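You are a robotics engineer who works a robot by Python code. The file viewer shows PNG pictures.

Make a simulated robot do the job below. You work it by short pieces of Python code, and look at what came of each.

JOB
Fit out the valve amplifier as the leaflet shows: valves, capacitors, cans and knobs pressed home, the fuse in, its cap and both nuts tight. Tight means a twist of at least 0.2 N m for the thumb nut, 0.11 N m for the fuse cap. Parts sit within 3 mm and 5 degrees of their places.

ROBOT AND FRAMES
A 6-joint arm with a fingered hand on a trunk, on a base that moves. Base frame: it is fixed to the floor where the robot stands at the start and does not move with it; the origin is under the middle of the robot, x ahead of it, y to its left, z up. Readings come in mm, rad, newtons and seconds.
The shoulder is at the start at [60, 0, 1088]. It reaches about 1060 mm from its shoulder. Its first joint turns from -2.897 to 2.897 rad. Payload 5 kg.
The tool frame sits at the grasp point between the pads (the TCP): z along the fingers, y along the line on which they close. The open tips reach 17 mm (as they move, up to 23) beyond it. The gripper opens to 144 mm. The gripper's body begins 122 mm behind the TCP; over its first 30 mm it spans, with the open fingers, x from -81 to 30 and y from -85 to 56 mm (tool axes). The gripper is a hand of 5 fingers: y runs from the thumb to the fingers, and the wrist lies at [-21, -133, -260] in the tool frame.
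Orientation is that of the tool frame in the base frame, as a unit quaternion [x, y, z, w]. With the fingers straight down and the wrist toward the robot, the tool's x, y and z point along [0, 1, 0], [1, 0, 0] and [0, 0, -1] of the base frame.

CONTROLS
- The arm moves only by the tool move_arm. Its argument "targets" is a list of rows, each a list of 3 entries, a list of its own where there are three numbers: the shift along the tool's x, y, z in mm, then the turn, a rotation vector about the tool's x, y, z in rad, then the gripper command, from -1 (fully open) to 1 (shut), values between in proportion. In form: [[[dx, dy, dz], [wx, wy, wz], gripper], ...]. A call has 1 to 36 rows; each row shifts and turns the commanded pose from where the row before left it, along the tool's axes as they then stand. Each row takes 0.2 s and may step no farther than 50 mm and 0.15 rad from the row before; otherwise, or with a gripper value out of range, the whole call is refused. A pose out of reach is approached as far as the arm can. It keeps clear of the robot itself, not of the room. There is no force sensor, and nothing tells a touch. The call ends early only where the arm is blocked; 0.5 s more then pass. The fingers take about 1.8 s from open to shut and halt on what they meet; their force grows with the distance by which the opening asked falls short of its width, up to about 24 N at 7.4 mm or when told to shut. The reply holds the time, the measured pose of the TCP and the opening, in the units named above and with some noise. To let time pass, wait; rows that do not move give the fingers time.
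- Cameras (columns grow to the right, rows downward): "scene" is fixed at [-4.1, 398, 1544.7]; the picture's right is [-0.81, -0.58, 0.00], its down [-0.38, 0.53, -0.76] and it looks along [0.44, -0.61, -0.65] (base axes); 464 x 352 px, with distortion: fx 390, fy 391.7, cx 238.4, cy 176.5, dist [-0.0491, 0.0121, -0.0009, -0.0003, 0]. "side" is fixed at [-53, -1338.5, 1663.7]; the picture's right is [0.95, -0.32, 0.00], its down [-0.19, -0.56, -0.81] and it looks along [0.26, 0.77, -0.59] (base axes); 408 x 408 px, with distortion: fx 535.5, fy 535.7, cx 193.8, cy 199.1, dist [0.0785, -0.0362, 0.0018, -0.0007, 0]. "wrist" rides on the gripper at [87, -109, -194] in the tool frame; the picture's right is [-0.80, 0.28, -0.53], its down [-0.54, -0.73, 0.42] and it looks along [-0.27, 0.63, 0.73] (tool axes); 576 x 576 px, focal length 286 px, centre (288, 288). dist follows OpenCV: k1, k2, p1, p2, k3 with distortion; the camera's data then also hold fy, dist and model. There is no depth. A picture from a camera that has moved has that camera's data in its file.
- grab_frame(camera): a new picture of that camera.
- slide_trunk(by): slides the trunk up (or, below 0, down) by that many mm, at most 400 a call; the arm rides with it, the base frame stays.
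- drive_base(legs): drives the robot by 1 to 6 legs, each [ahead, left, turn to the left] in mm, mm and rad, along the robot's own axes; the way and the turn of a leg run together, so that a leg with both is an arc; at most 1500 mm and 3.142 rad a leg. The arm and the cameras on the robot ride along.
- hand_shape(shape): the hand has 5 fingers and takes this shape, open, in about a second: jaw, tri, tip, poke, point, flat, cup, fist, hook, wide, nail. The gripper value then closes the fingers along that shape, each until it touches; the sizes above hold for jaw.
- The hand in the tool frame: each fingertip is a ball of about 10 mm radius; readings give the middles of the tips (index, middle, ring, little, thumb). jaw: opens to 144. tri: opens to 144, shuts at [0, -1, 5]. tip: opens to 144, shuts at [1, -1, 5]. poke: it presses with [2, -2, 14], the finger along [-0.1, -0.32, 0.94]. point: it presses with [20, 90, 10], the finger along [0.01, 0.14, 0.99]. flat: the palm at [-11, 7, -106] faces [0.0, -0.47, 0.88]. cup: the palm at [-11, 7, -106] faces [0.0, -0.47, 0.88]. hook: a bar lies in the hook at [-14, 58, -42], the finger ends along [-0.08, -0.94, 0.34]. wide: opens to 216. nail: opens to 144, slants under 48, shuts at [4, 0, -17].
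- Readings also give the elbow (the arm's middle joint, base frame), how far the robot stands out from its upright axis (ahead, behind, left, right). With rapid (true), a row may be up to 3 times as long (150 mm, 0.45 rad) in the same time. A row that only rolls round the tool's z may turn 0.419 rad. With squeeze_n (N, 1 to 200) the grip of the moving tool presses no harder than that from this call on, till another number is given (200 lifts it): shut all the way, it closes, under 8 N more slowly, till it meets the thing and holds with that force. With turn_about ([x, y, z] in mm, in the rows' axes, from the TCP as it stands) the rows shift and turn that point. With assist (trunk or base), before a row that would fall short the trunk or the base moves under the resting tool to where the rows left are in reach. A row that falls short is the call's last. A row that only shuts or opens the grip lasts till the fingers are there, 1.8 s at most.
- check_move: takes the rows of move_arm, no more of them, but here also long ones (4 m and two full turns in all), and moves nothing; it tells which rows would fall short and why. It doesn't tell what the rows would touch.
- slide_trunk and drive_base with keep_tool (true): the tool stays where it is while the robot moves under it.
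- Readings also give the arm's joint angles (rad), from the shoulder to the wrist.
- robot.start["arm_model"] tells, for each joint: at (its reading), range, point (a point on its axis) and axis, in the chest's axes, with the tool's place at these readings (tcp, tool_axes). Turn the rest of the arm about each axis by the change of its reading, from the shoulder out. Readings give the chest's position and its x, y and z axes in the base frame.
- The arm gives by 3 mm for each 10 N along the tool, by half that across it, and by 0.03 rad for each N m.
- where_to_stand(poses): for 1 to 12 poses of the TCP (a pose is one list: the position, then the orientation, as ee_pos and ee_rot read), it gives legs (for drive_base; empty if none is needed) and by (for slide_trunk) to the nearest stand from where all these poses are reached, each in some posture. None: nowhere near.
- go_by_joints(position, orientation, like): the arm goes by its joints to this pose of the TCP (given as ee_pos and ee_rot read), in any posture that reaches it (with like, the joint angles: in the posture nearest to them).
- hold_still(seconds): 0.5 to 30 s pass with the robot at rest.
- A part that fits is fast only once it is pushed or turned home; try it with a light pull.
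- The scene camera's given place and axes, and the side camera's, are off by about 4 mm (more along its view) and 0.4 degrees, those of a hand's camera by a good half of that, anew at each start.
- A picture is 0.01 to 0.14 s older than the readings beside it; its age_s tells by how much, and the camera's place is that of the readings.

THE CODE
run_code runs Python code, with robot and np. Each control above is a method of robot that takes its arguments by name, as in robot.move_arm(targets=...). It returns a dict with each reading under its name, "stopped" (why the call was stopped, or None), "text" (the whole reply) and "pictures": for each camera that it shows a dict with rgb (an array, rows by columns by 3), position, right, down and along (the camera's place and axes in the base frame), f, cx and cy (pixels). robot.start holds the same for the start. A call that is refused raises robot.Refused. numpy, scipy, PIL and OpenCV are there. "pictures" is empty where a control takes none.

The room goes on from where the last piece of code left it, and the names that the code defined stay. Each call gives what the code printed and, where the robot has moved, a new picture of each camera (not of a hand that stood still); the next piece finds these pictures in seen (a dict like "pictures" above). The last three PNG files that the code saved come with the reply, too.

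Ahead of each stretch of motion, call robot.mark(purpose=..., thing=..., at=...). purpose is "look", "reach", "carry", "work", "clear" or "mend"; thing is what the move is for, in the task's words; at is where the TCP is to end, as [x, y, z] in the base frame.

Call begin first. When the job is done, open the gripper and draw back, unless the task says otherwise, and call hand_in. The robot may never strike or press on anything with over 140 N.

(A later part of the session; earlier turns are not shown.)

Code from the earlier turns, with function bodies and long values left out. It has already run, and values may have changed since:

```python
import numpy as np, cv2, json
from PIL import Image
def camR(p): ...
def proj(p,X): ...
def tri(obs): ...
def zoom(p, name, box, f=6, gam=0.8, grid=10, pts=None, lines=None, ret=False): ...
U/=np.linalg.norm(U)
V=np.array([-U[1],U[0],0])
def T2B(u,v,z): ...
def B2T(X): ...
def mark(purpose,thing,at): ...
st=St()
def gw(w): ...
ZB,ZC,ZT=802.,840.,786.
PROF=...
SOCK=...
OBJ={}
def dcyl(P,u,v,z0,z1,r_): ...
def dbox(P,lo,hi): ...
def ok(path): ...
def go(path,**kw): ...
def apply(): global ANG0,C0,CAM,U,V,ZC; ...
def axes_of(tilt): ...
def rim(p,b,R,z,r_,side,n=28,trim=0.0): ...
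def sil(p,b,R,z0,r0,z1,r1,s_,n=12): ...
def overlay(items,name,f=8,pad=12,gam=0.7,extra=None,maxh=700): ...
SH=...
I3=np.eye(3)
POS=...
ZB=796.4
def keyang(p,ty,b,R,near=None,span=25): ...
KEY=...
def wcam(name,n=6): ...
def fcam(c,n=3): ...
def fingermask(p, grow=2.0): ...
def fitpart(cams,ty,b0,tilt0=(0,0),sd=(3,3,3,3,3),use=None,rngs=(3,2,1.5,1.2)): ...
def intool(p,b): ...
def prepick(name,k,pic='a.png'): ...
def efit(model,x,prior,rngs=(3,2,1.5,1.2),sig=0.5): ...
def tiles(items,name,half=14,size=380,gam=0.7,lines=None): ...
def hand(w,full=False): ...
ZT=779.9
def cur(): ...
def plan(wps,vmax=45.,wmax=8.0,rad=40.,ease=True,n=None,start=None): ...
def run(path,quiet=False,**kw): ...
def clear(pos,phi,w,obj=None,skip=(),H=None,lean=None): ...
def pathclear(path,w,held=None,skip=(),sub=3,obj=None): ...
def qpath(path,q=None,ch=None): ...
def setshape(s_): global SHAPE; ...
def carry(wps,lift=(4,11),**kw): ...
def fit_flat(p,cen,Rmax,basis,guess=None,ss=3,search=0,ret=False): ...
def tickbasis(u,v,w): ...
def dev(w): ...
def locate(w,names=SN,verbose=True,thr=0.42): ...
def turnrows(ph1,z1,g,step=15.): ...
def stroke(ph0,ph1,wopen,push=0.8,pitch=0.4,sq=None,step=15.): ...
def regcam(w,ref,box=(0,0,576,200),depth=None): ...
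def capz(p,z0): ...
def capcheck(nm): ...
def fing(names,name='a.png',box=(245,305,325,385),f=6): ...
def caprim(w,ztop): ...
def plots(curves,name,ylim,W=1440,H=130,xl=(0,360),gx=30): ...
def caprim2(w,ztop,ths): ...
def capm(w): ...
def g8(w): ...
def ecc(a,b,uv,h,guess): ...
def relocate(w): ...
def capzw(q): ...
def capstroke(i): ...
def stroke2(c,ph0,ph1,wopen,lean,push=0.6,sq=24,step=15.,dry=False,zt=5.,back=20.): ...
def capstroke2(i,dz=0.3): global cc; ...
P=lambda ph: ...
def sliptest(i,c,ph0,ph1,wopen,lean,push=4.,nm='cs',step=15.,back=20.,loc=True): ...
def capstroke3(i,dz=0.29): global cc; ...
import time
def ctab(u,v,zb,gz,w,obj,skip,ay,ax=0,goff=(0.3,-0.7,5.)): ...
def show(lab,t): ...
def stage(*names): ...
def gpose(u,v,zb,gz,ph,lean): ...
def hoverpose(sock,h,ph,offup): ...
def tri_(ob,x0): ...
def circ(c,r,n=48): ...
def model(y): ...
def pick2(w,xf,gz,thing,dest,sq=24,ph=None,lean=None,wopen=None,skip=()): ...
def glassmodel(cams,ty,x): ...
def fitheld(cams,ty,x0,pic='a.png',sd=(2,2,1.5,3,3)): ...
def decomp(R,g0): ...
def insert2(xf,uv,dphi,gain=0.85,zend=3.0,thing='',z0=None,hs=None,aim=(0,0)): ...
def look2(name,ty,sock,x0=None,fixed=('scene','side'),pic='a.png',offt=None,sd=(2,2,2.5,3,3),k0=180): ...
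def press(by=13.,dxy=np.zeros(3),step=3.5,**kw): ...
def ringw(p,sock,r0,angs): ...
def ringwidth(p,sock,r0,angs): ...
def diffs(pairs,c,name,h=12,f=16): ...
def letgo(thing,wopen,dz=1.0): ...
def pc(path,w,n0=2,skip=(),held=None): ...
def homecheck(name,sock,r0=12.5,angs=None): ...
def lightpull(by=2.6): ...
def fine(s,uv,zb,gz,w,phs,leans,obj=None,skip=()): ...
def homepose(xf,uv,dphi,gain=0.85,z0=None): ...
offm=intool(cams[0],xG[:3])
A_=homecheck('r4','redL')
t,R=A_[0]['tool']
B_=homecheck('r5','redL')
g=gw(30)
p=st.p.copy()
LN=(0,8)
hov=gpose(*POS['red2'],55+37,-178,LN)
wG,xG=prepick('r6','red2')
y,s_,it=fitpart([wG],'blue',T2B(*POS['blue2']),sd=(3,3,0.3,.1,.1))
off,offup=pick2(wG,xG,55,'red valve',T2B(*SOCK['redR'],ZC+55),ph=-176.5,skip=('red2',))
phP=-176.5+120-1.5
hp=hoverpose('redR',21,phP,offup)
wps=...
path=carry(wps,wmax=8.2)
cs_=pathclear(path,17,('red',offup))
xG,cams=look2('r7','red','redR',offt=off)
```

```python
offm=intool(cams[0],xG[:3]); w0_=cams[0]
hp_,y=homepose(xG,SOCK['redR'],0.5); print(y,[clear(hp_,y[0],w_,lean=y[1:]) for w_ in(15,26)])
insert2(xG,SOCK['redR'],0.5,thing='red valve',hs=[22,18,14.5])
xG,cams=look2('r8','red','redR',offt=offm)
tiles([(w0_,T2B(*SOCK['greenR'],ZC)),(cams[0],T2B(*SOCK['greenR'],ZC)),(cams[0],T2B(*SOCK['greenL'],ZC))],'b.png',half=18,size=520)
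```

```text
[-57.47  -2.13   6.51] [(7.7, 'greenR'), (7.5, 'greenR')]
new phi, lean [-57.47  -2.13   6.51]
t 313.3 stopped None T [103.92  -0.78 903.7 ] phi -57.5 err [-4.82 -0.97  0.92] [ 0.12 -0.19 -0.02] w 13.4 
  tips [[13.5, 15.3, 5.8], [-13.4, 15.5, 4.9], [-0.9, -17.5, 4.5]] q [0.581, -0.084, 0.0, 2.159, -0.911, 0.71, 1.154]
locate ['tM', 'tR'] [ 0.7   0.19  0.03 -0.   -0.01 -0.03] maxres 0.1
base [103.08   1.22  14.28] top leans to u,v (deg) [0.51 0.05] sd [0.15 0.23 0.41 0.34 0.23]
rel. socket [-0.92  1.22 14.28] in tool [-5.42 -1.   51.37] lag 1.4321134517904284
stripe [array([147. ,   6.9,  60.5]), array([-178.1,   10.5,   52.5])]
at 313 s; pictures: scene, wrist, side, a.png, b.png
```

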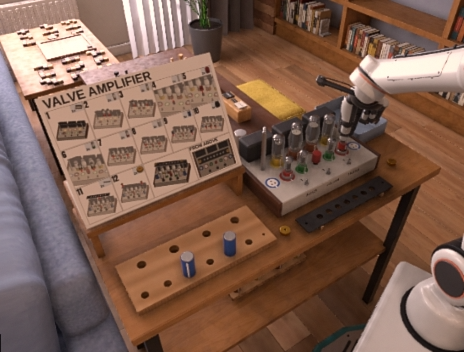

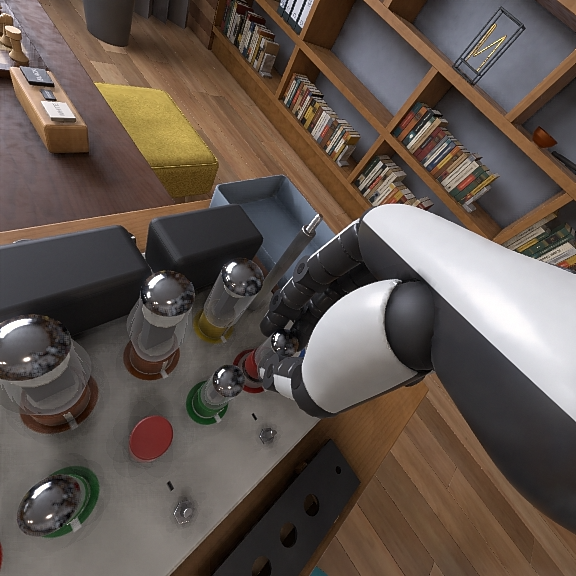

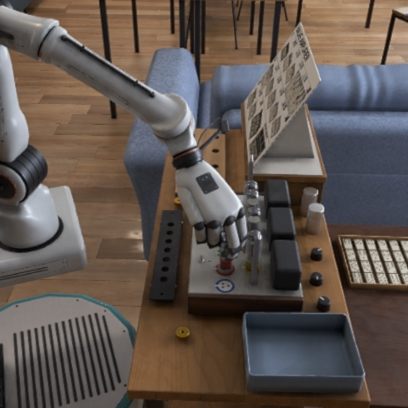

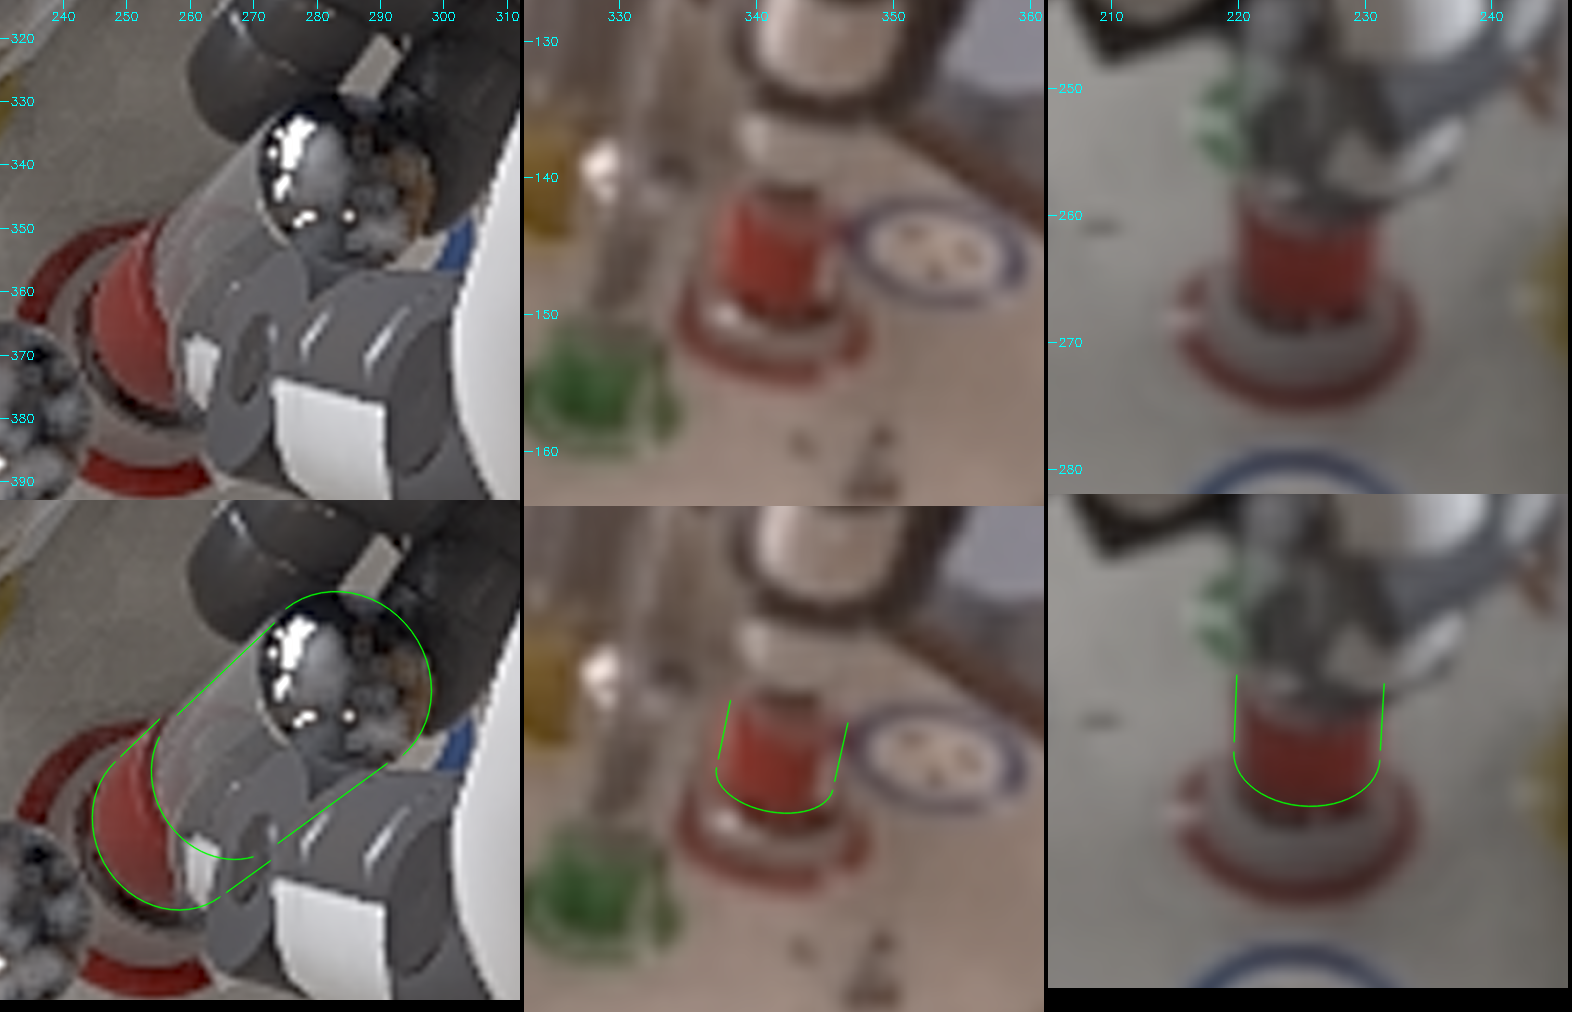

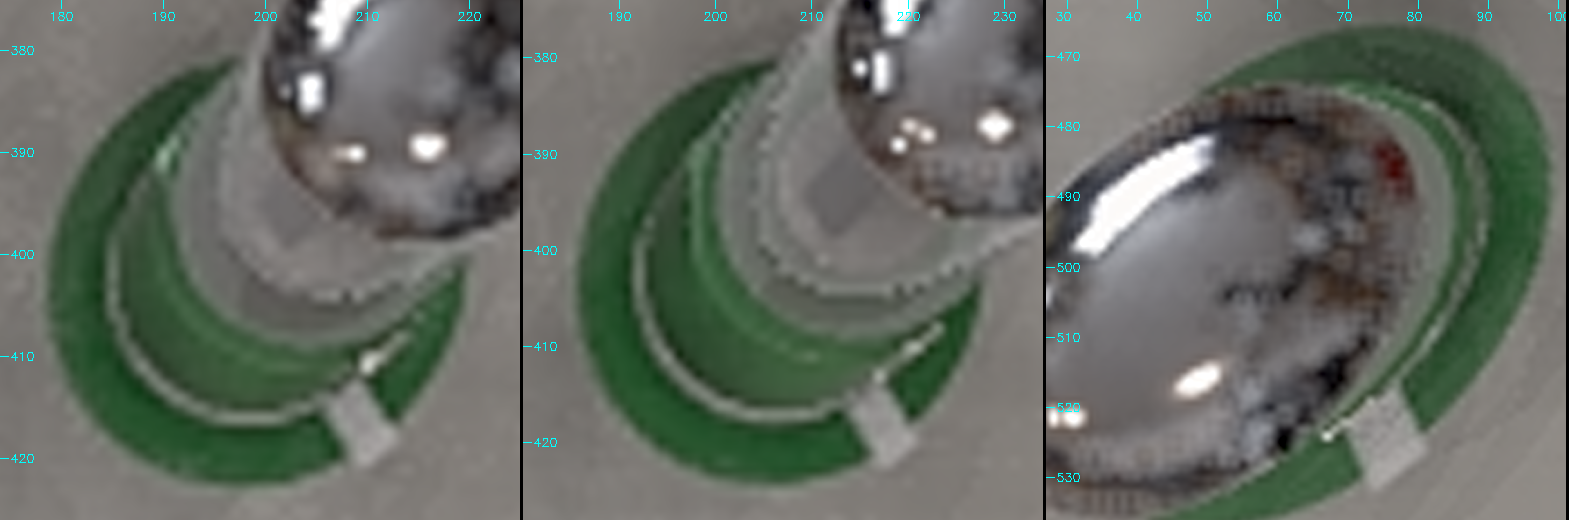

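```python
offm=intool(cams[0],xG[:3])
insert2(xG,SOCK['redR'],-1.0,gain=0.5,thing='red valve',hs=[13,11,8,5,2])
w=wcam('r9'); locate(w); dev(w); t,R=w['tool']; b_=t+R@offm; print('base by hand',B2T(b_)-[*SOCK['redR'],ZC]); cr=T2B(*SOCK['redR'],ZC)
tiles([(w,cr+[0,0,15]),(fcam('scene',6),cr+[0,0,15]),(fcam('side',6),cr+[0,0,15])],'a.png',half=22,size=480)
```

```text
new phi, lean [-58.47  -2.36   6.39]
t 314.7 stopped None T [103.98  -1.5  895.5 ] phi -58.5 err [-4.13 -0.52  5.01] [ 0.06  0.04 -0.08] w 13.5 
  tips [[11.9, 14.7, 4.6], [-13.4, 15.5, 4.9], [-0.9, -17.5, 4.5]] q [0.576, -0.072, 0.0, 2.168, -0.948, 0.709, 1.208]
locate ['tM', 'tR'] [ 0.66  0.05  0.19  0.   -0.01  0.  ] maxres 0.2
dev u,v,z [ 1.63 -3.11  5.48] rot [ 0.09 -0.05 -0.03]
base by hand [ 0.33 -0.06  6.04]
at 315 s; pictures: scene, wrist, side, a.png
```

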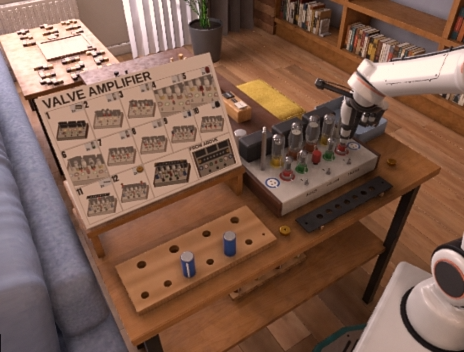

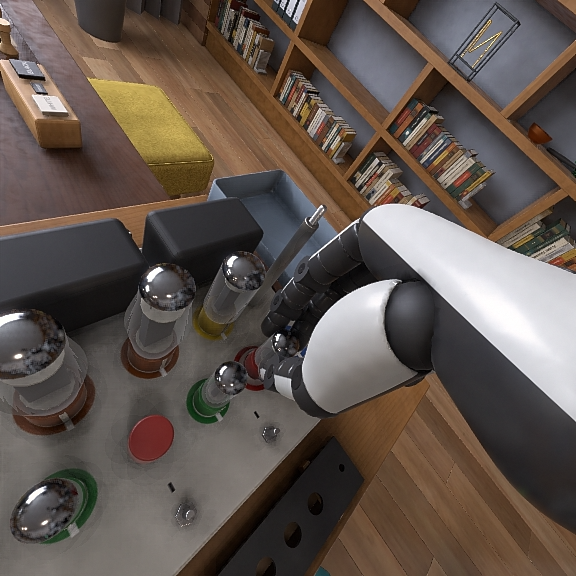

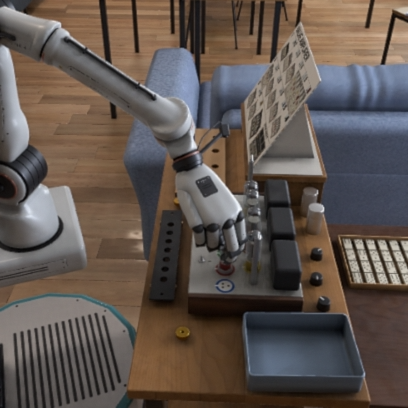

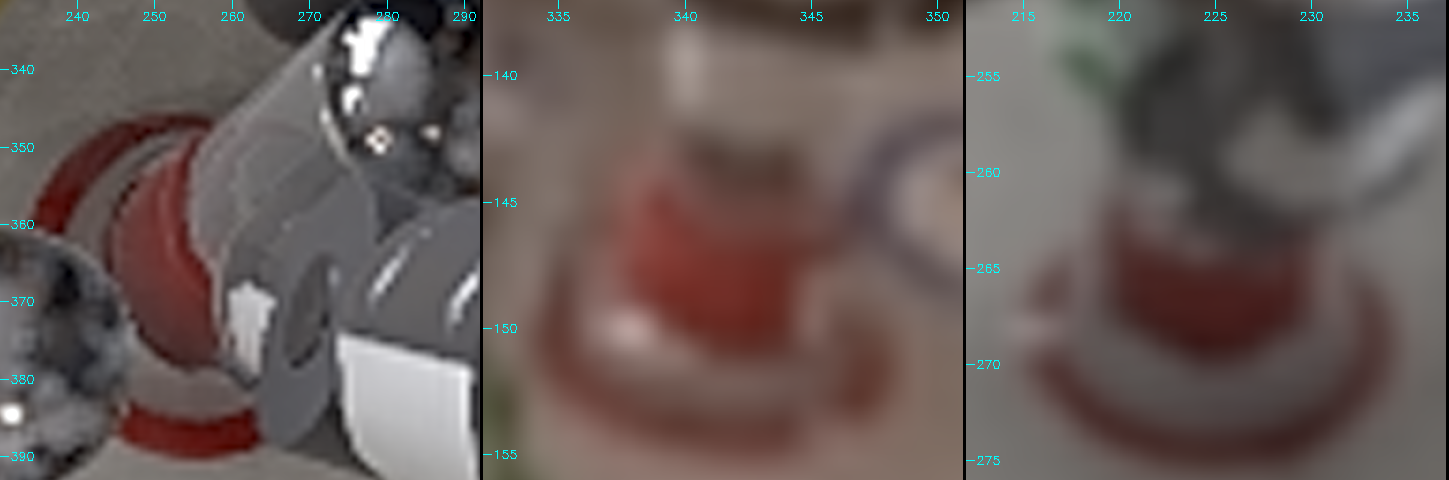

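```python
press(12.5,step=4); A_=homecheck('r10','redR')
t,R=A_[0]['tool']; assert (t+R@offm)[2]-ZC<0.6
lightpull(); B_=homecheck('r11','redR')
diffs([(A_[1],B_[1]),(A_[2],B_[2]),(A_[0],B_[0])],T2B(*SOCK['redR'],ZC+14),'a.png')
```

```text
t 315.8 stopped None T [103.44  -2.04 889.3 ] phi -58.5 err [-4.43  0.18 13.31] [-0.27 -0.21  0.01] w 14.7 
  tips [[11.8, 14.2, 4.7], [-13.0, 14.5, 5.0], [-0.8, -19.2, 4.1]] q [0.574, -0.063, 0.0, 2.18, -0.97, 0.686, 1.248]
dev u,v,z [ 0.75 -2.19 14.12] rot [-0.21 -0.35  0.12]
base by hand [-0.4   1.21  0.2 ]
dev u,v,z [ 1.16 -2.62  0.18] rot [ 0.16  0.17 -0.07]
base by hand [-0.12  0.23  1.34]
at 317 s; pictures: scene, wrist, side, a.png
```

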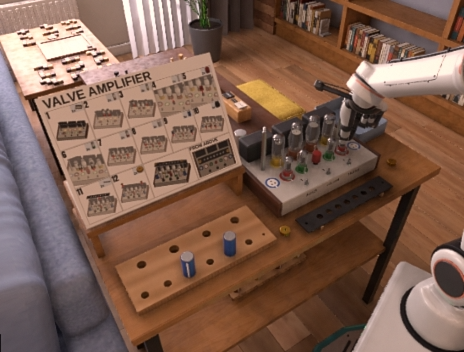

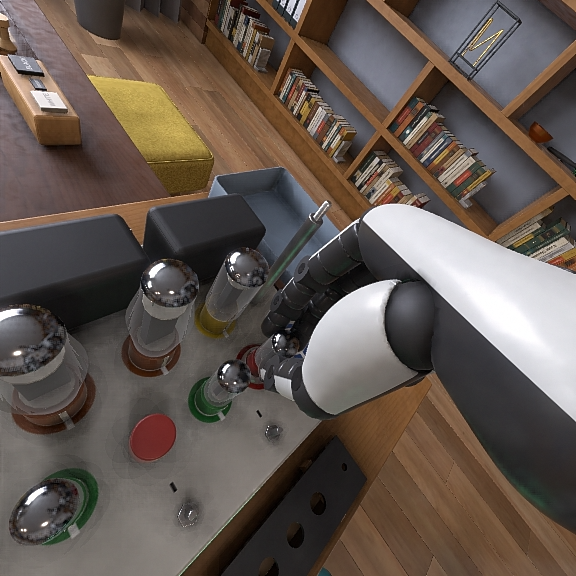

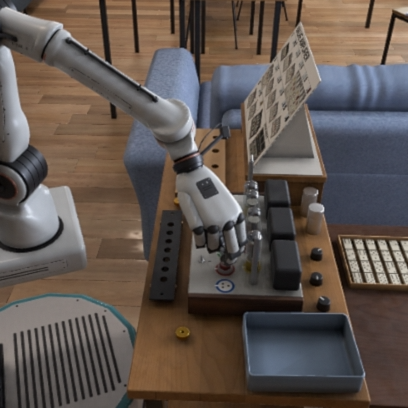

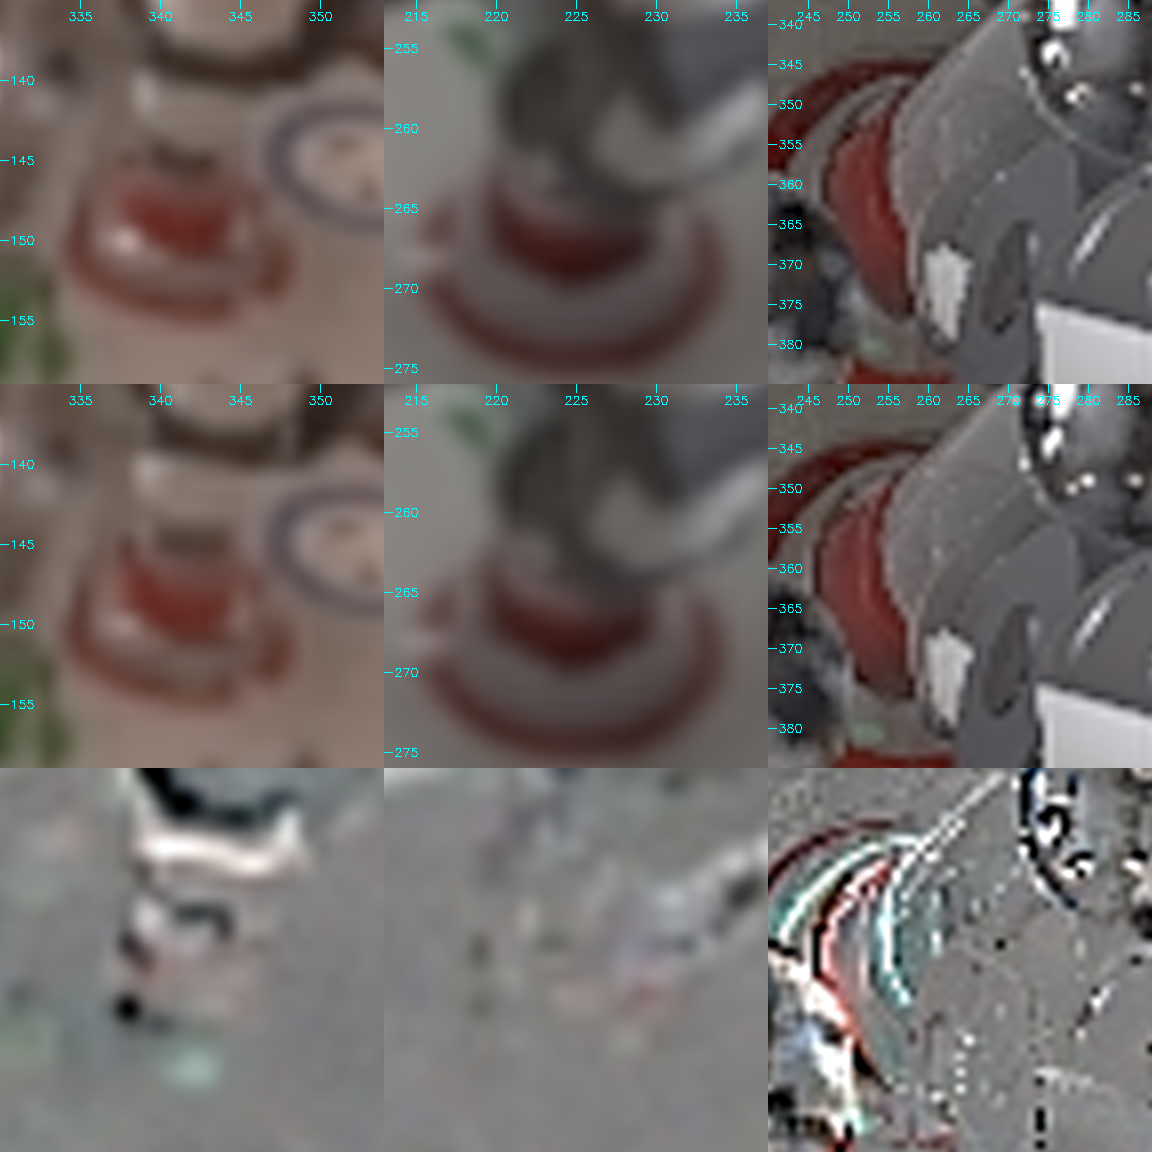

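```python
OBJ['redR']=['red',*SOCK['redR'],ZC]
def boxlines(lo,hi):
    c=[T2B(*[(lo,hi)[(i>>k)&1][k] for k in range(3)]) for i in range(8)]
    return [np.linspace(c[i],c[i^(1<<k)],12) for i in range(8) for k in range(3) if not (i>>k)&1]
def leaflines():
    e=np.array([0,0.506,0.863]); P=[np.array([u,67,885.])+s*e for u,s in[(-630,0),(-210,0),(-210,300),(-630,300),(-630,0)]]
    return [np.linspace(T2B(*P[i]),T2B(*P[i+1]),20) for i in range(4)]
def front(p,L): return L[((L-p['position'])@camR(p)[2])>30]
def view(n,box,f,lines): 
    p=CAM[n]; return zoom(p,None,box,f,0.7,grid=20,ret=True,lines=[proj(p,front(p,L)) for L in lines if len(front(p,L))>1])
Ls=boxlines((-645,57,ZT),(-198,260,885))+leaflines()
Image.fromarray(np.hstack([view('x',(0,60,300,400),3,Ls),view('s',(60,0,360,340),3,Ls)])).save('a.png')
Image.fromarray(np.hstack([view('D2',(230,10,350,240),4.4,Ls),view('a',(0,0,300,337),3.0,Ls)[:1012]][:1]+[np.pad(view('a',(0,0,300,337),3.0,Ls),((0,1),(0,0),(0,0)))])).save('b.png')
```

```text
at 317 s; pictures: a.png, b.png
```

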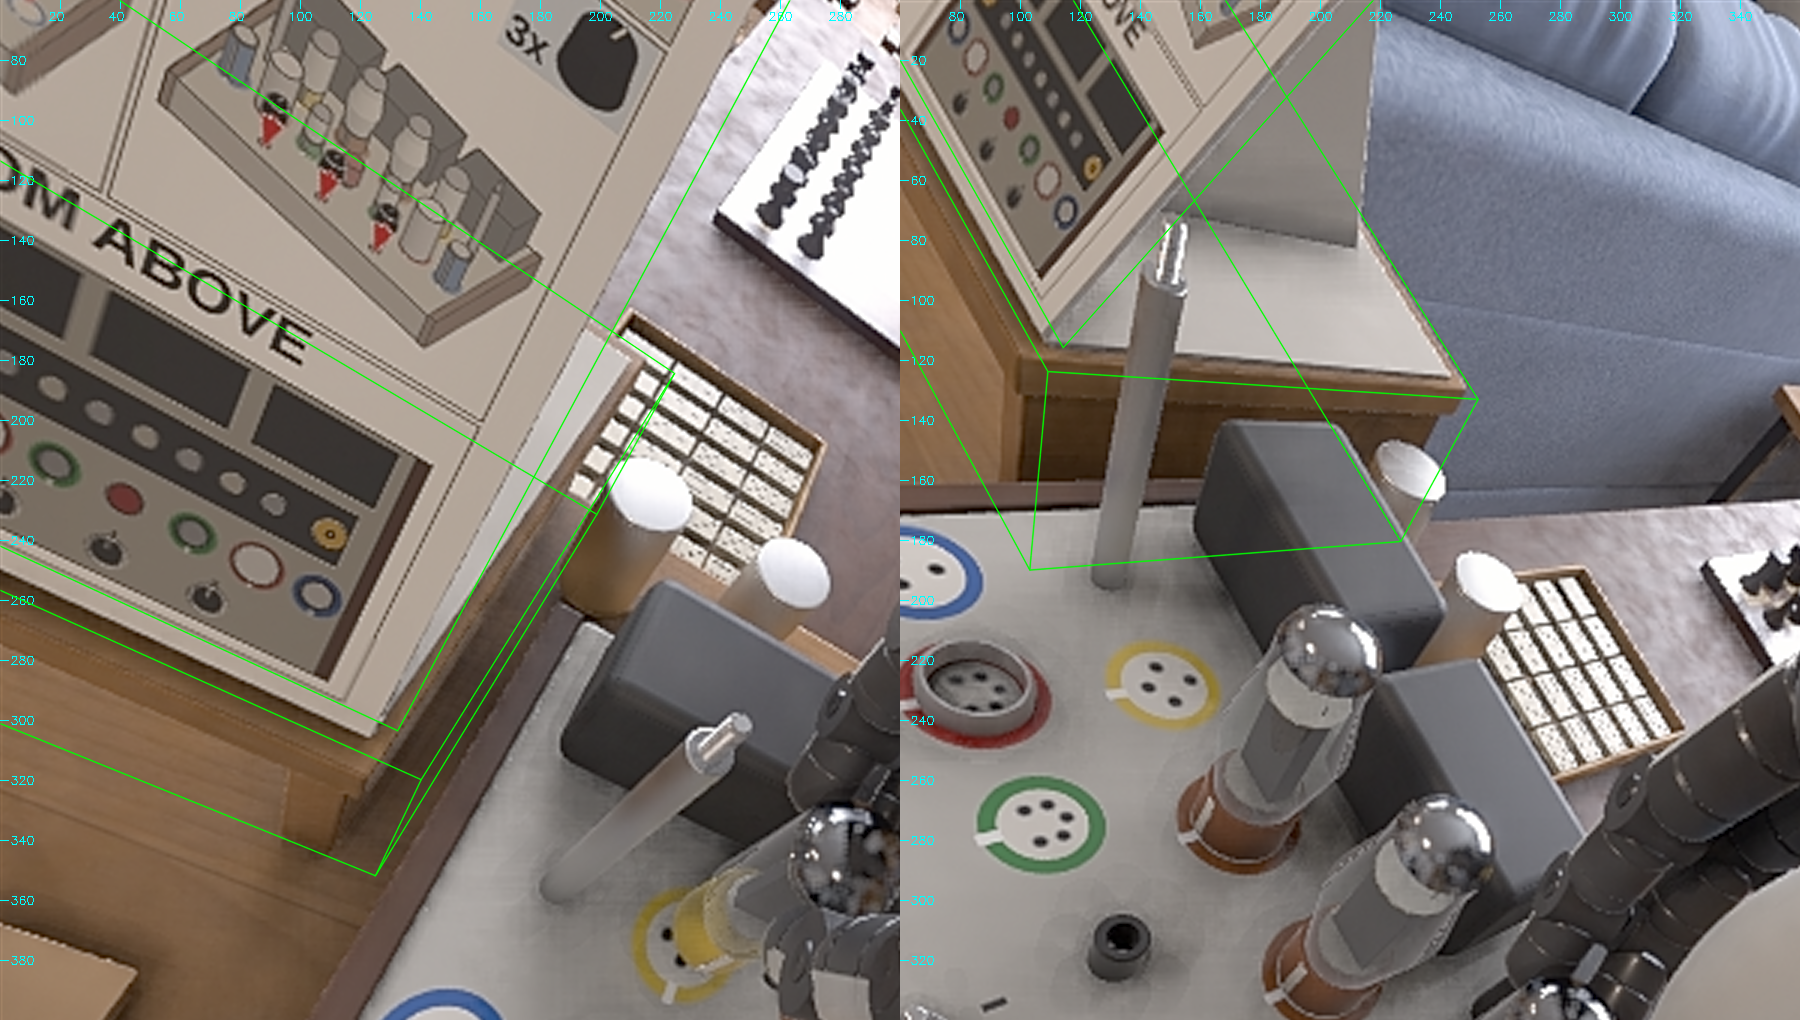

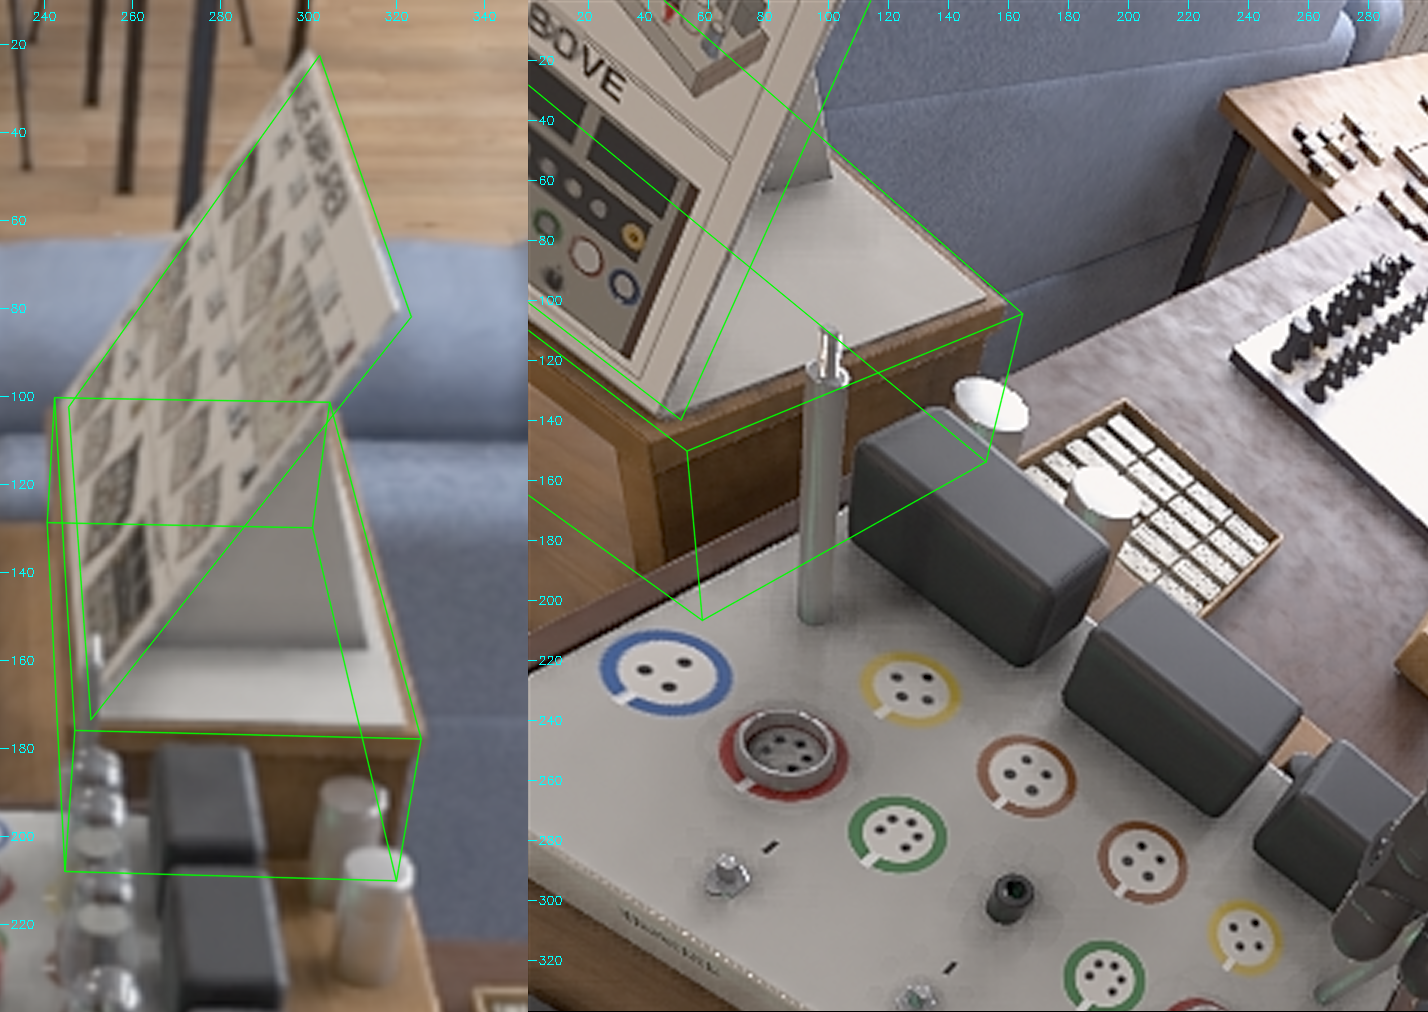

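```python
def T3(ob):
    X_,e=tri([(CAM[n],np.array(uv,float)) for n,uv in ob.items()]); print(B2T(X_),e); return B2T(X_)
fr=T3({'x':(122.7,316.7),'s':(99.3,116.7),'a':(41.3,144.3)})
br=T3({'x':(215.3,179.3),'s':(250,130),'a':(160,102),'D2':(325.9,175.5)})
lb=T3({'x':(125.7,306),'s':(107.3,113.3),'a':(42.7,138.3)})
Image.fromarray(np.hstack([zoom(CAM['S'],None,(190,30,260,170),6,.7,ret=True),zoom(CAM['D2'],None,(290,60,360,200),6,.7,ret=True),zoom(CAM['w0'],None,(180,0,320,210),4,.7,ret=True)])).save('a.png')
```

```text
[-210.51   53.92  882.65] [array([0.1, 0.4]), array([ 1.4, -0.5]), array([-0.9,  0.7])]
[-209.38  262.95  881.59] [array([1.2, 0.2]), array([-0.6, -0.9]), array([-0.6, -1.4]), array([0., 1.])]
[-213.6    61.64  885.2 ] [array([-1.1,  0.5]), array([ 0.2, -0.8]), array([1.1, 0.7])]
at 317 s; pictures: a.png
```

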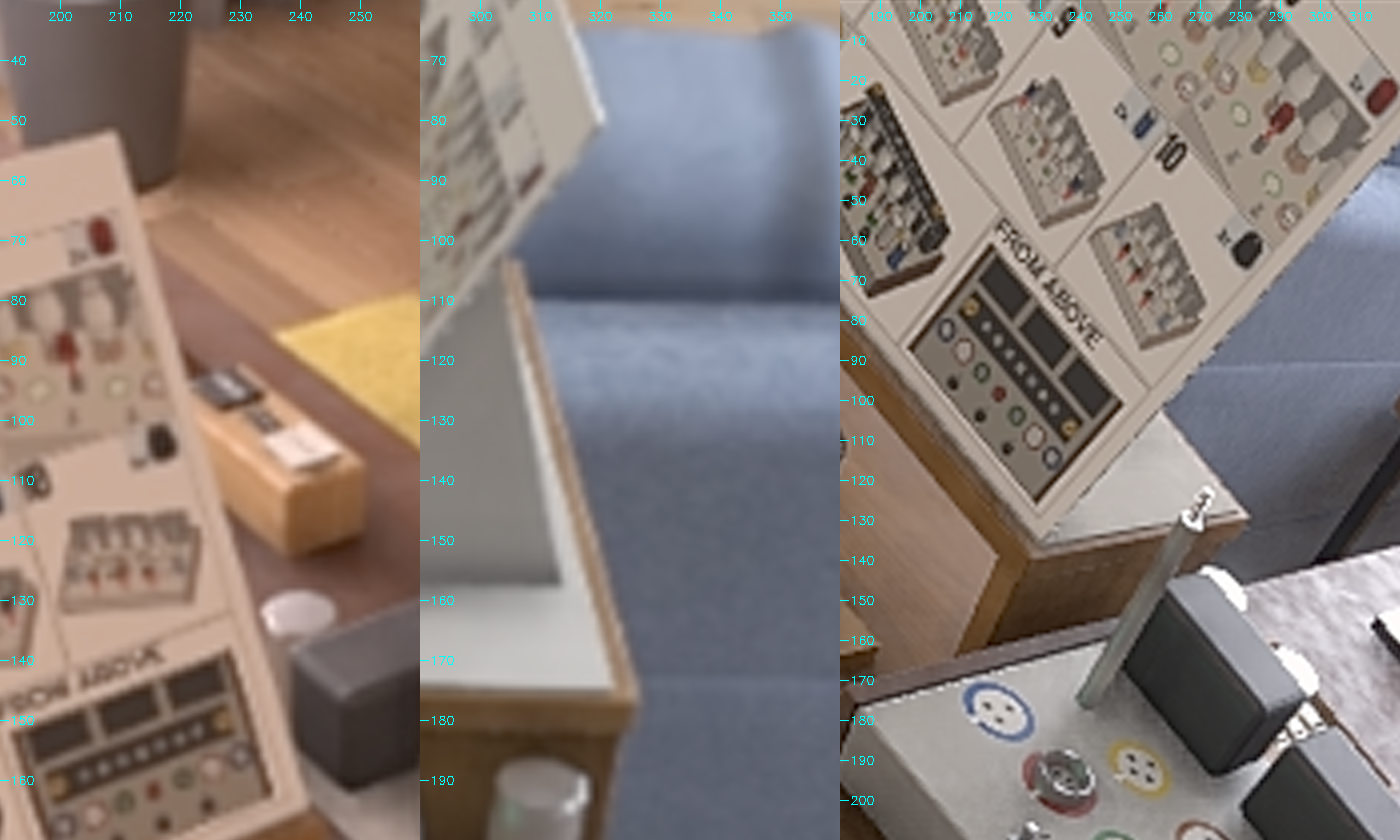

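```python
lt=T3({'S':(209.3,52),'D2':(320.7,80.5)})
Ls=boxlines((-645,54,871),(-210,263,883))+boxlines((-166,100,ZC),(166,158,902))+boxlines((-190,-79,ZT),(190,165,ZC))
Image.fromarray(np.hstack([view('x',(100,140,400,440),2.1,Ls),view('s',(120,80,420,380),2.1,Ls),view('a',(60,80,360,380),2.1,Ls)])).save('a.png')
```

```text
[-213.8   212.73 1145.13] [array([-0.1, -0.2]), array([-0.1,  0.2])]
at 317 s; pictures: a.png
```

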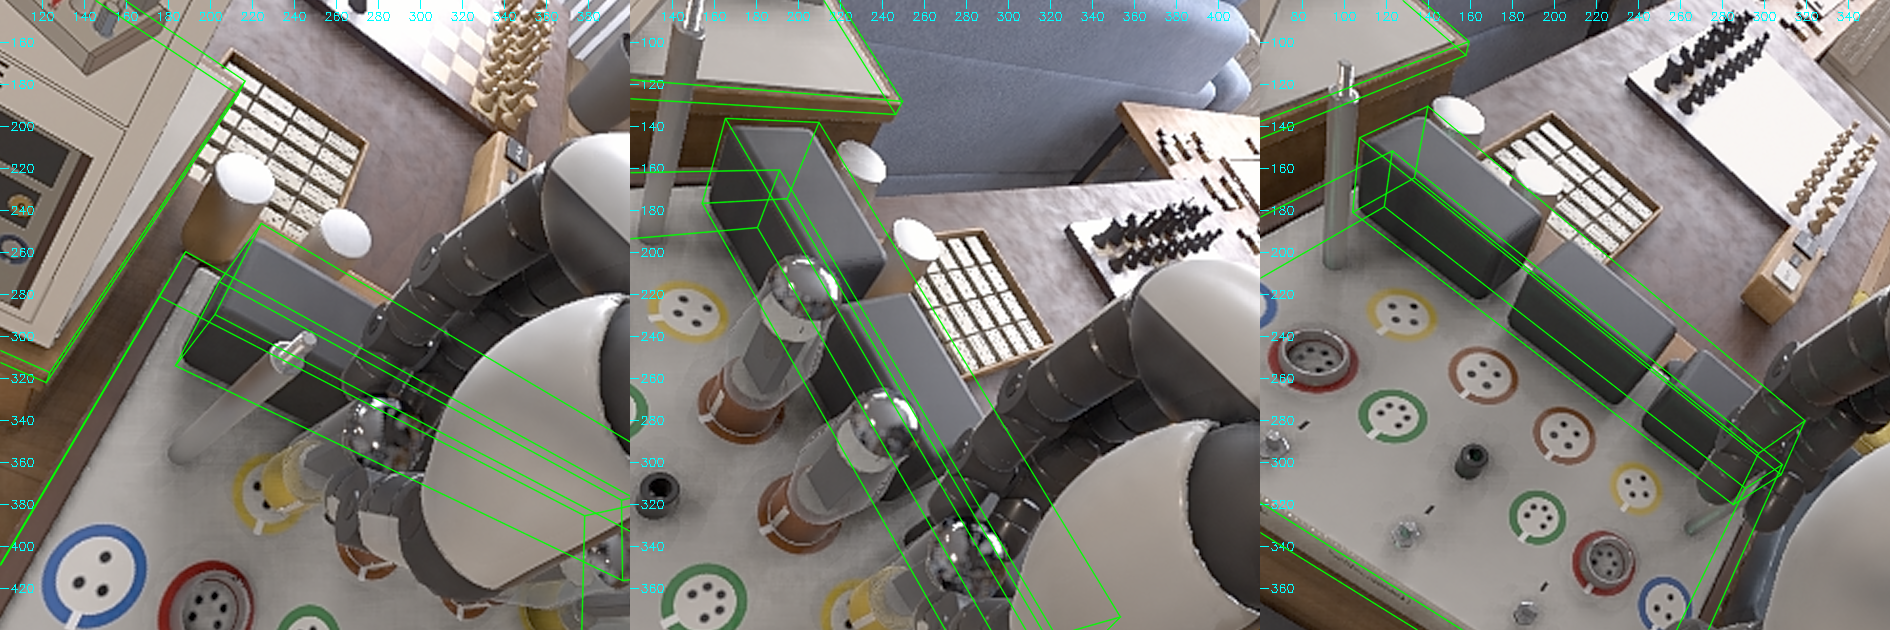

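```python
def envd(P,obj,skip=()):
    D={}
    for k,(ty,u,v,z) in obj.items():
        if k in skip: continue
        D[k]=np.min([dcyl(P,u,v,z+a,z+b,r_) for a,b,r_ in PROF[ty]],0)
    for s_ in(-1,1): D['post%d'%s_]=np.minimum(dcyl(P,145*s_,60,ZC,968.5,5.5),dcyl(P,145*s_,60,ZC,983,3))
    D['trafo']=dbox(P,(-161,105,ZC),(161,153,897))-5
    D['chassis']=dbox(P,(-190,-79,ZT),(190,165,ZC))
    D['table']=dbox(P,(-650,-190,700),(400,262,ZT))
    D['board']=dbox(P,(-610,-138,ZT),(-240,3,ZB))
    D['stand']=np.minimum(dbox(P,(-645,54,870),(-209.5,263,885)),dbox(P,(-645,56,ZT),(-212,260,871)))
    D['tray']=dbox(P,(218,35,ZT),(375,250,830))
    e=np.array([0,0.502,0.865]); n=np.array([0,-0.865,0.502]); Q=P-[0,61.6,885]
    D['leaflet']=dbox(np.c_[P[:,0],Q@e,Q@n],(-630,0,-4),(-213,301,0))
    for k in skip: D.pop(k,None)
    return D
def best(uv,zb,gz,w,L_,obj,skip,phs=np.arange(-230,101,5)):
    H=hand(w); cs=[clear(gpose(*uv,zb,gz,ph,L_),ph,w,obj,skip,H,L_) for ph in phs]; v=np.array([c_[0] for c_ in cs])
    pk=[i for i in range(len(v)) if v[i]>=v[max(0,i-3):i+4].max() and v[i]>1.5]
    return [(int(phs[i]),float(v[i]),cs[i][1][:7]) for i in pk]
t0=time.time()
for L_ in [(0,0),(0,6),(0,12),(0,18),(0,-6),(0,-12),(6,0),(6,8),(6,16),(-6,0),(-6,8),(-6,16)]:
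    print(L_,'\n  can1',best(POS['can1'][:2],ZT,70,43,L_,OBJ,('can1','can2')),'\n  can2',best(POS['can2'][:2],ZT,70,43,L_,OBJ,('can2',)),
          '\n  L',best(SOCK['redL'],ZC,70,40,L_,OBJ,('redL',)),'\n  R',best(SOCK['redR'],ZC,70,40,L_,OBJ,('redR',)))
print(time.time()-t0)
```

```text
(0, 0) 
  can1 [(0, 8.3, 'stand')] 
  can2 [(-220, 4.9, 'trafo'), (40, 16.5, 'trafo')] 
  L [(-220, 4.4, 'yellowL'), (-130, 2.3, 'post-1'), (65, 6.0, 'greenL')] 
  R [(-130, 12.8, 'greenR'), (-65, 6.5, 'greenR')]
(0, 6) 
  can1 [(-5, 8.0, 'leaflet')] 
  can2 [(-220, 7.7, 'can1'), (40, 18.1, 'can1')] 
  L [(-135, 4.7, 'post-1'), (70, 4.0, 'greenL')] 
  R [(-205, 3.0, 'yellowR'), (-130, 12.7, 'greenR'), (-60, 8.7, 'greenR')]
(0, 12) 
  can1 [(-10, 5.5, 'trafo')] 
  can2 [(-215, 8.6, 'trafo'), (35, 20.6, 'trafo')] 
  L [(-140, 6.2, 'post-1')] 
  R [(-210, 3.5, 'yellowR'), (-135, 13.3, 'yellowR'), (-55, 9.6, 'post1')]
(0, 18) 
  can1 [(-20, 4.4, 'trafo'), (10, 4.0, 'trafo')] 
  can2 [(-215, 10.1, 'can1'), (35, 21.4, 'can1')] 
  L [(-140, 8.8, 'greenL'), (-45, 1.9, 'greenL')] 
  R [(-135, 14.4, 'yellowR'), (-55, 11.2, 'greenR')]
(0, -6) 
  can1 [] 
  can2 [(-225, 4.0, 'trafo'), (-130, 5.8, 'trafo'), (-105, 5.8, 'trafo'), (40, 12.3, 'trafo')] 
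  L [(-225, 10.5, 'post-1'), (-155, 3.1, 'post-1'), (65, 6.1, 'greenL')] 
  R [(-225, 3.9, 'greenR'), (-125, 10.5, 'greenR'), (-70, 4.4, 'greenR')]
(0, -12) 
  can1 [] 
  can2 [(-115, 12.6, 'trafo'), (45, 9.4, 'trafo')] 
  L [(-230, 12.9, 'greenL'), (-150, 4.1, 'yellowL'), (60, 7.9, 'post-1'), (100, 1.6, 'greenL')] 
  R [(-220, 5.8, 'post1'), (-125, 10.5, 'yellowR'), (-75, 2.6, 'greenR')]
(6, 0) 
  can1 [] 
  can2 [(-225, 4.0, 'can1'), (-50, 9.7, 'leaflet'), (35, 20.6, 'can1')] 
  L [(-225, 7.3, 'post-1'), (-155, 4.8, 'post-1'), (-135, 4.1, 'greenL'), (60, 2.2, 'post-1')] 
  R [(-205, 5.1, 'post1'), (-130, 13.1, 'yellowR'), (-65, 7.8, 'greenR')]
(6, 8) 
  can1 [(10, 3.2, 'stand')] 
  can2 [(-220, 5.6, 'trafo'), (-55, 8.7, 'leaflet'), (30, 22.9, 'trafo')] 
  L [(-220, 2.2, 'yellowL'), (-140, 7.0, 'greenL')] 
  R [(-210, 6.9, 'yellowR'), (-130, 13.6, 'greenR'), (-60, 9.9, 'greenR')]
(6, 16) 
  can1 [(5, 6.2, 'leaflet')] 
  can2 [(-215, 6.5, 'trafo'), (30, 24.0, 'can1')] 
  L [(-145, 10.1, 'greenL')] 
  R [(-210, 2.2, 'brownR'), (-135, 14.5, 'yellowR'), (-55, 10.4, 'post1')]
(-6, 0) 
  can1 [(-170, 2.1, 'trafo'), (0, 4.1, 'trafo')] 
  can2 [(-220, 8.7, 'can1'), (-130, 3.6, 'trafo'), (45, 11.1, 'trafo'), (50, 11.1, 'can1')] 
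  L [(-125, 2.5, 'post-1'), (-95, 3.5, 'greenL'), (-50, 1.9, 'yellowL'), (65, 4.6, 'greenL')] 
  R [(-125, 9.5, 'greenR'), (-60, 6.4, 'post1'), (85, 3.5, 'greenR')]
(-6, 8) 
  can1 [(-15, 8.1, 'stand')] 
  can2 [(-215, 11.8, 'trafo'), (45, 15.6, 'can1')] 
  L [(-130, 5.2, 'greenL'), (-95, 3.7, 'greenL'), (-50, 1.7, 'greenL'), (70, 1.8, 'greenL')] 
  R [(-130, 10.3, 'brownR'), (-55, 8.9, 'post1'), (85, 1.8, 'post1')]
(-6, 16) 
  can1 [(-25, 3.6, 'stand')] 
  can2 [(-210, 13.2, 'trafo'), (40, 18.8, 'trafo')] 
  L [(-135, 8.1, 'greenL'), (-100, 4.3, 'greenL'), (-45, 2.8, 'yellowL')] 
  R [(-130, 10.6, 'greenR'), (-50, 11.0, 'post1')]
17.92538547515869
at 317 s; pictures: none, as the robot has not moved
```

```python
phs=list(range(56,77,2)); print(phs); fine('canL',SOCK['redL'],ZC,70,40,phs,[(0,0),(0,-3),(2,0),(-2,0)],skip=('redL',))
phs=list(range(-74,-53,2)); print(phs); fine('canR',SOCK['redR'],ZC,70,40,phs,[(0,0),(0,3)],skip=('redR',))
letgo('red valve',28)
w=wcam('r12'); locate(w,verbose=False); fingermask(w); S_=fcam('scene',6); fingermask(S_)
g=gw(45); p=st.p.copy(); hov=gpose(*POS['can2'],70+38,40,(0,0))
wps=[(p+[0,0,60]-3*V,st.phi,gw(28),20),(T2B(75,20,1030),-35,gw(36),50,(0,0)),(T2B(-95,215,1020),35,g,60),(hov+[0,0,30],40,g,20),(hov,40,g)]
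path=plan(wps); cs_=pc(path,36,2,('redR',)); print(len(path),cs_,pathclear(path[:3],28,skip=('redR',))[0],ok(path)); q=qpath(path); print(q.min(0),q.max(0))
```

```text
[56, 58, 60, 62, 64, 66, 68, 70, 72, 74, 76]
canL   (0, 0)  -3.0  -0.6   1.7   4.0   6.2   5.6   4.9   4.2   3.5   2.9   2.4 best 64 post-1
canL   (0, -3)  -0.5   1.7   3.9   6.0   6.5   5.7   4.9   4.2   3.6   3.0   2.4 best 64 greenL
canL   (2, 0)  -3.0  -0.6   1.7   4.0   6.4   5.3   4.1   3.2   2.5   2.1   1.9 best 64 post-1
canL   (-2, 0)  -3.0  -0.6   1.7   3.9   6.0   5.1   4.3   3.6   2.9   2.3   1.7 best 64 greenL
[-74, -72, -70, -68, -66, -64, -62, -60, -58, -56, -54]
canR   (0, 0)   3.3   3.9   4.6   5.3   6.1   6.9   6.1   4.2   2.3   0.6  -0.9 best -64 greenR
canR   (0, 3)   3.3   3.9   4.6   5.3   6.1   6.9   7.8   6.7   4.8   3.0   1.3 best -62 greenR
17 ((4.3, 'greenR', 0), (13.8, 'post1', 0)) (5.2, 'greenR', 0) True
[ 0.47 -0.13  0.    1.13 -0.92  0.75 -1.37] [0.59 0.63 0.   2.14 0.31 1.2  1.16]
at 318 s; pictures: scene, wrist, side
```

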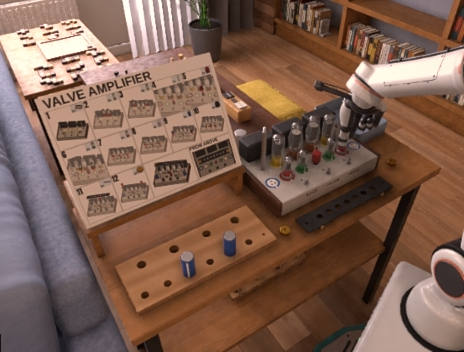

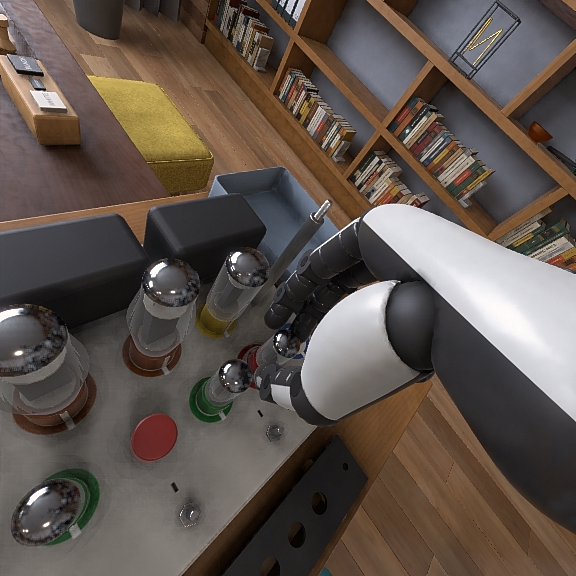

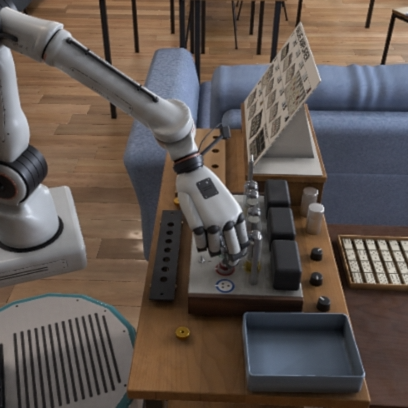

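```python
mark('reach','can',hov); go(path)
wG=wcam('k1'); fingermask(wG)
def canmodel(cams,x,parts=('top','sl','sr','bot')):
    R=axes_of(x[3:5]); b=x[:3]; r_,h_=SH['can']['r'],SH['can']['h']; out=[]
    for p in cams:
        if 'top' in parts: out.append((p,rim(p,b,R,h_,r_,'all' if 'tool' in p else 'far',n=24)))
        if 'sl' in parts: out+=[(p,sil(p,b,R,1,r_,h_-1,r_,s,24)) for s in(1,-1)]
        if 'bot' in parts: out.append((p,rim(p,b,R,0,r_,'near')))
    return out
def fitcan(cams,x0,sd,pic='a.png',parts=('top','sl','sr','bot'),rngs=(3,2,1.5,1.2)):
    x0=np.array(x0,float); x,s_,E=efit(lambda x:canmodel(cams,x,parts),x0,lambda x:(x-x0)/np.array(sd),rngs)
    if pic: overlay(canmodel(cams,x,parts),pic,pad=14,maxh=520)
    a=axes_of(x[3:5])[:,2]; print('can bottom',B2T(x[:3]),'top leans',np.degrees([a@U,a@V]),'sd',s_,'in tool',intool(cams[0],x[:3]) if 'tool' in cams[0] else ''); return x
xG=fitcan([wG],np.r_[T2B(*POS['can2']),0,0],(3,3,.3,.1,.1))
S_=fcam('scene',8); D_=fcam('side',8); CAM['S3'],CAM['D3']=S_,D_
for s in('redL','greenL','greenR','redR'):
    print(s,[round(fitpart([p],s[:-1],T2B(*SOCK[s],ZC),sd=(.02,.02,3,.02,.02),use=u,rngs=(1.5,1.2,1.2))[0][2]-ZC,2) for p in(S_,D_) for u in(('top',),('dome',))])
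```

```text
t 322.7 stopped None T [-107.5   225.31  888.2 ] phi 40.0 err [-4.22 -2.24  0.3 ] [ 0.09 -0.07 -0.54] w 44.9 
  tips [[12.6, 31.6, 6.1], [-13.0, 31.9, 6.2], [-0.4, -33.7, 3.7]] q [0.469, 0.604, 0.0, 1.264, 0.319, 1.026, -1.361]
can bottom [-110.36  228.62  780.06] top leans [0.   0.03] sd [0.22 0.13 0.28 0.09 0.09] in tool [  0.23   2.97 108.48]
redL [np.float64(3.32), np.float64(-0.46), np.float64(1.01), np.float64(-1.11)]
greenL [np.float64(2.21), np.float64(-0.12), np.float64(-5.68), np.float64(-0.92)]
greenR [np.float64(0.62), np.float64(1.38), np.float64(-1.5), np.float64(-0.88)]
redR [np.float64(2.13), np.float64(0.36), np.float64(-1.65), np.float64(-1.48)]
at 323 s; pictures: scene, wrist, side, a.png
```

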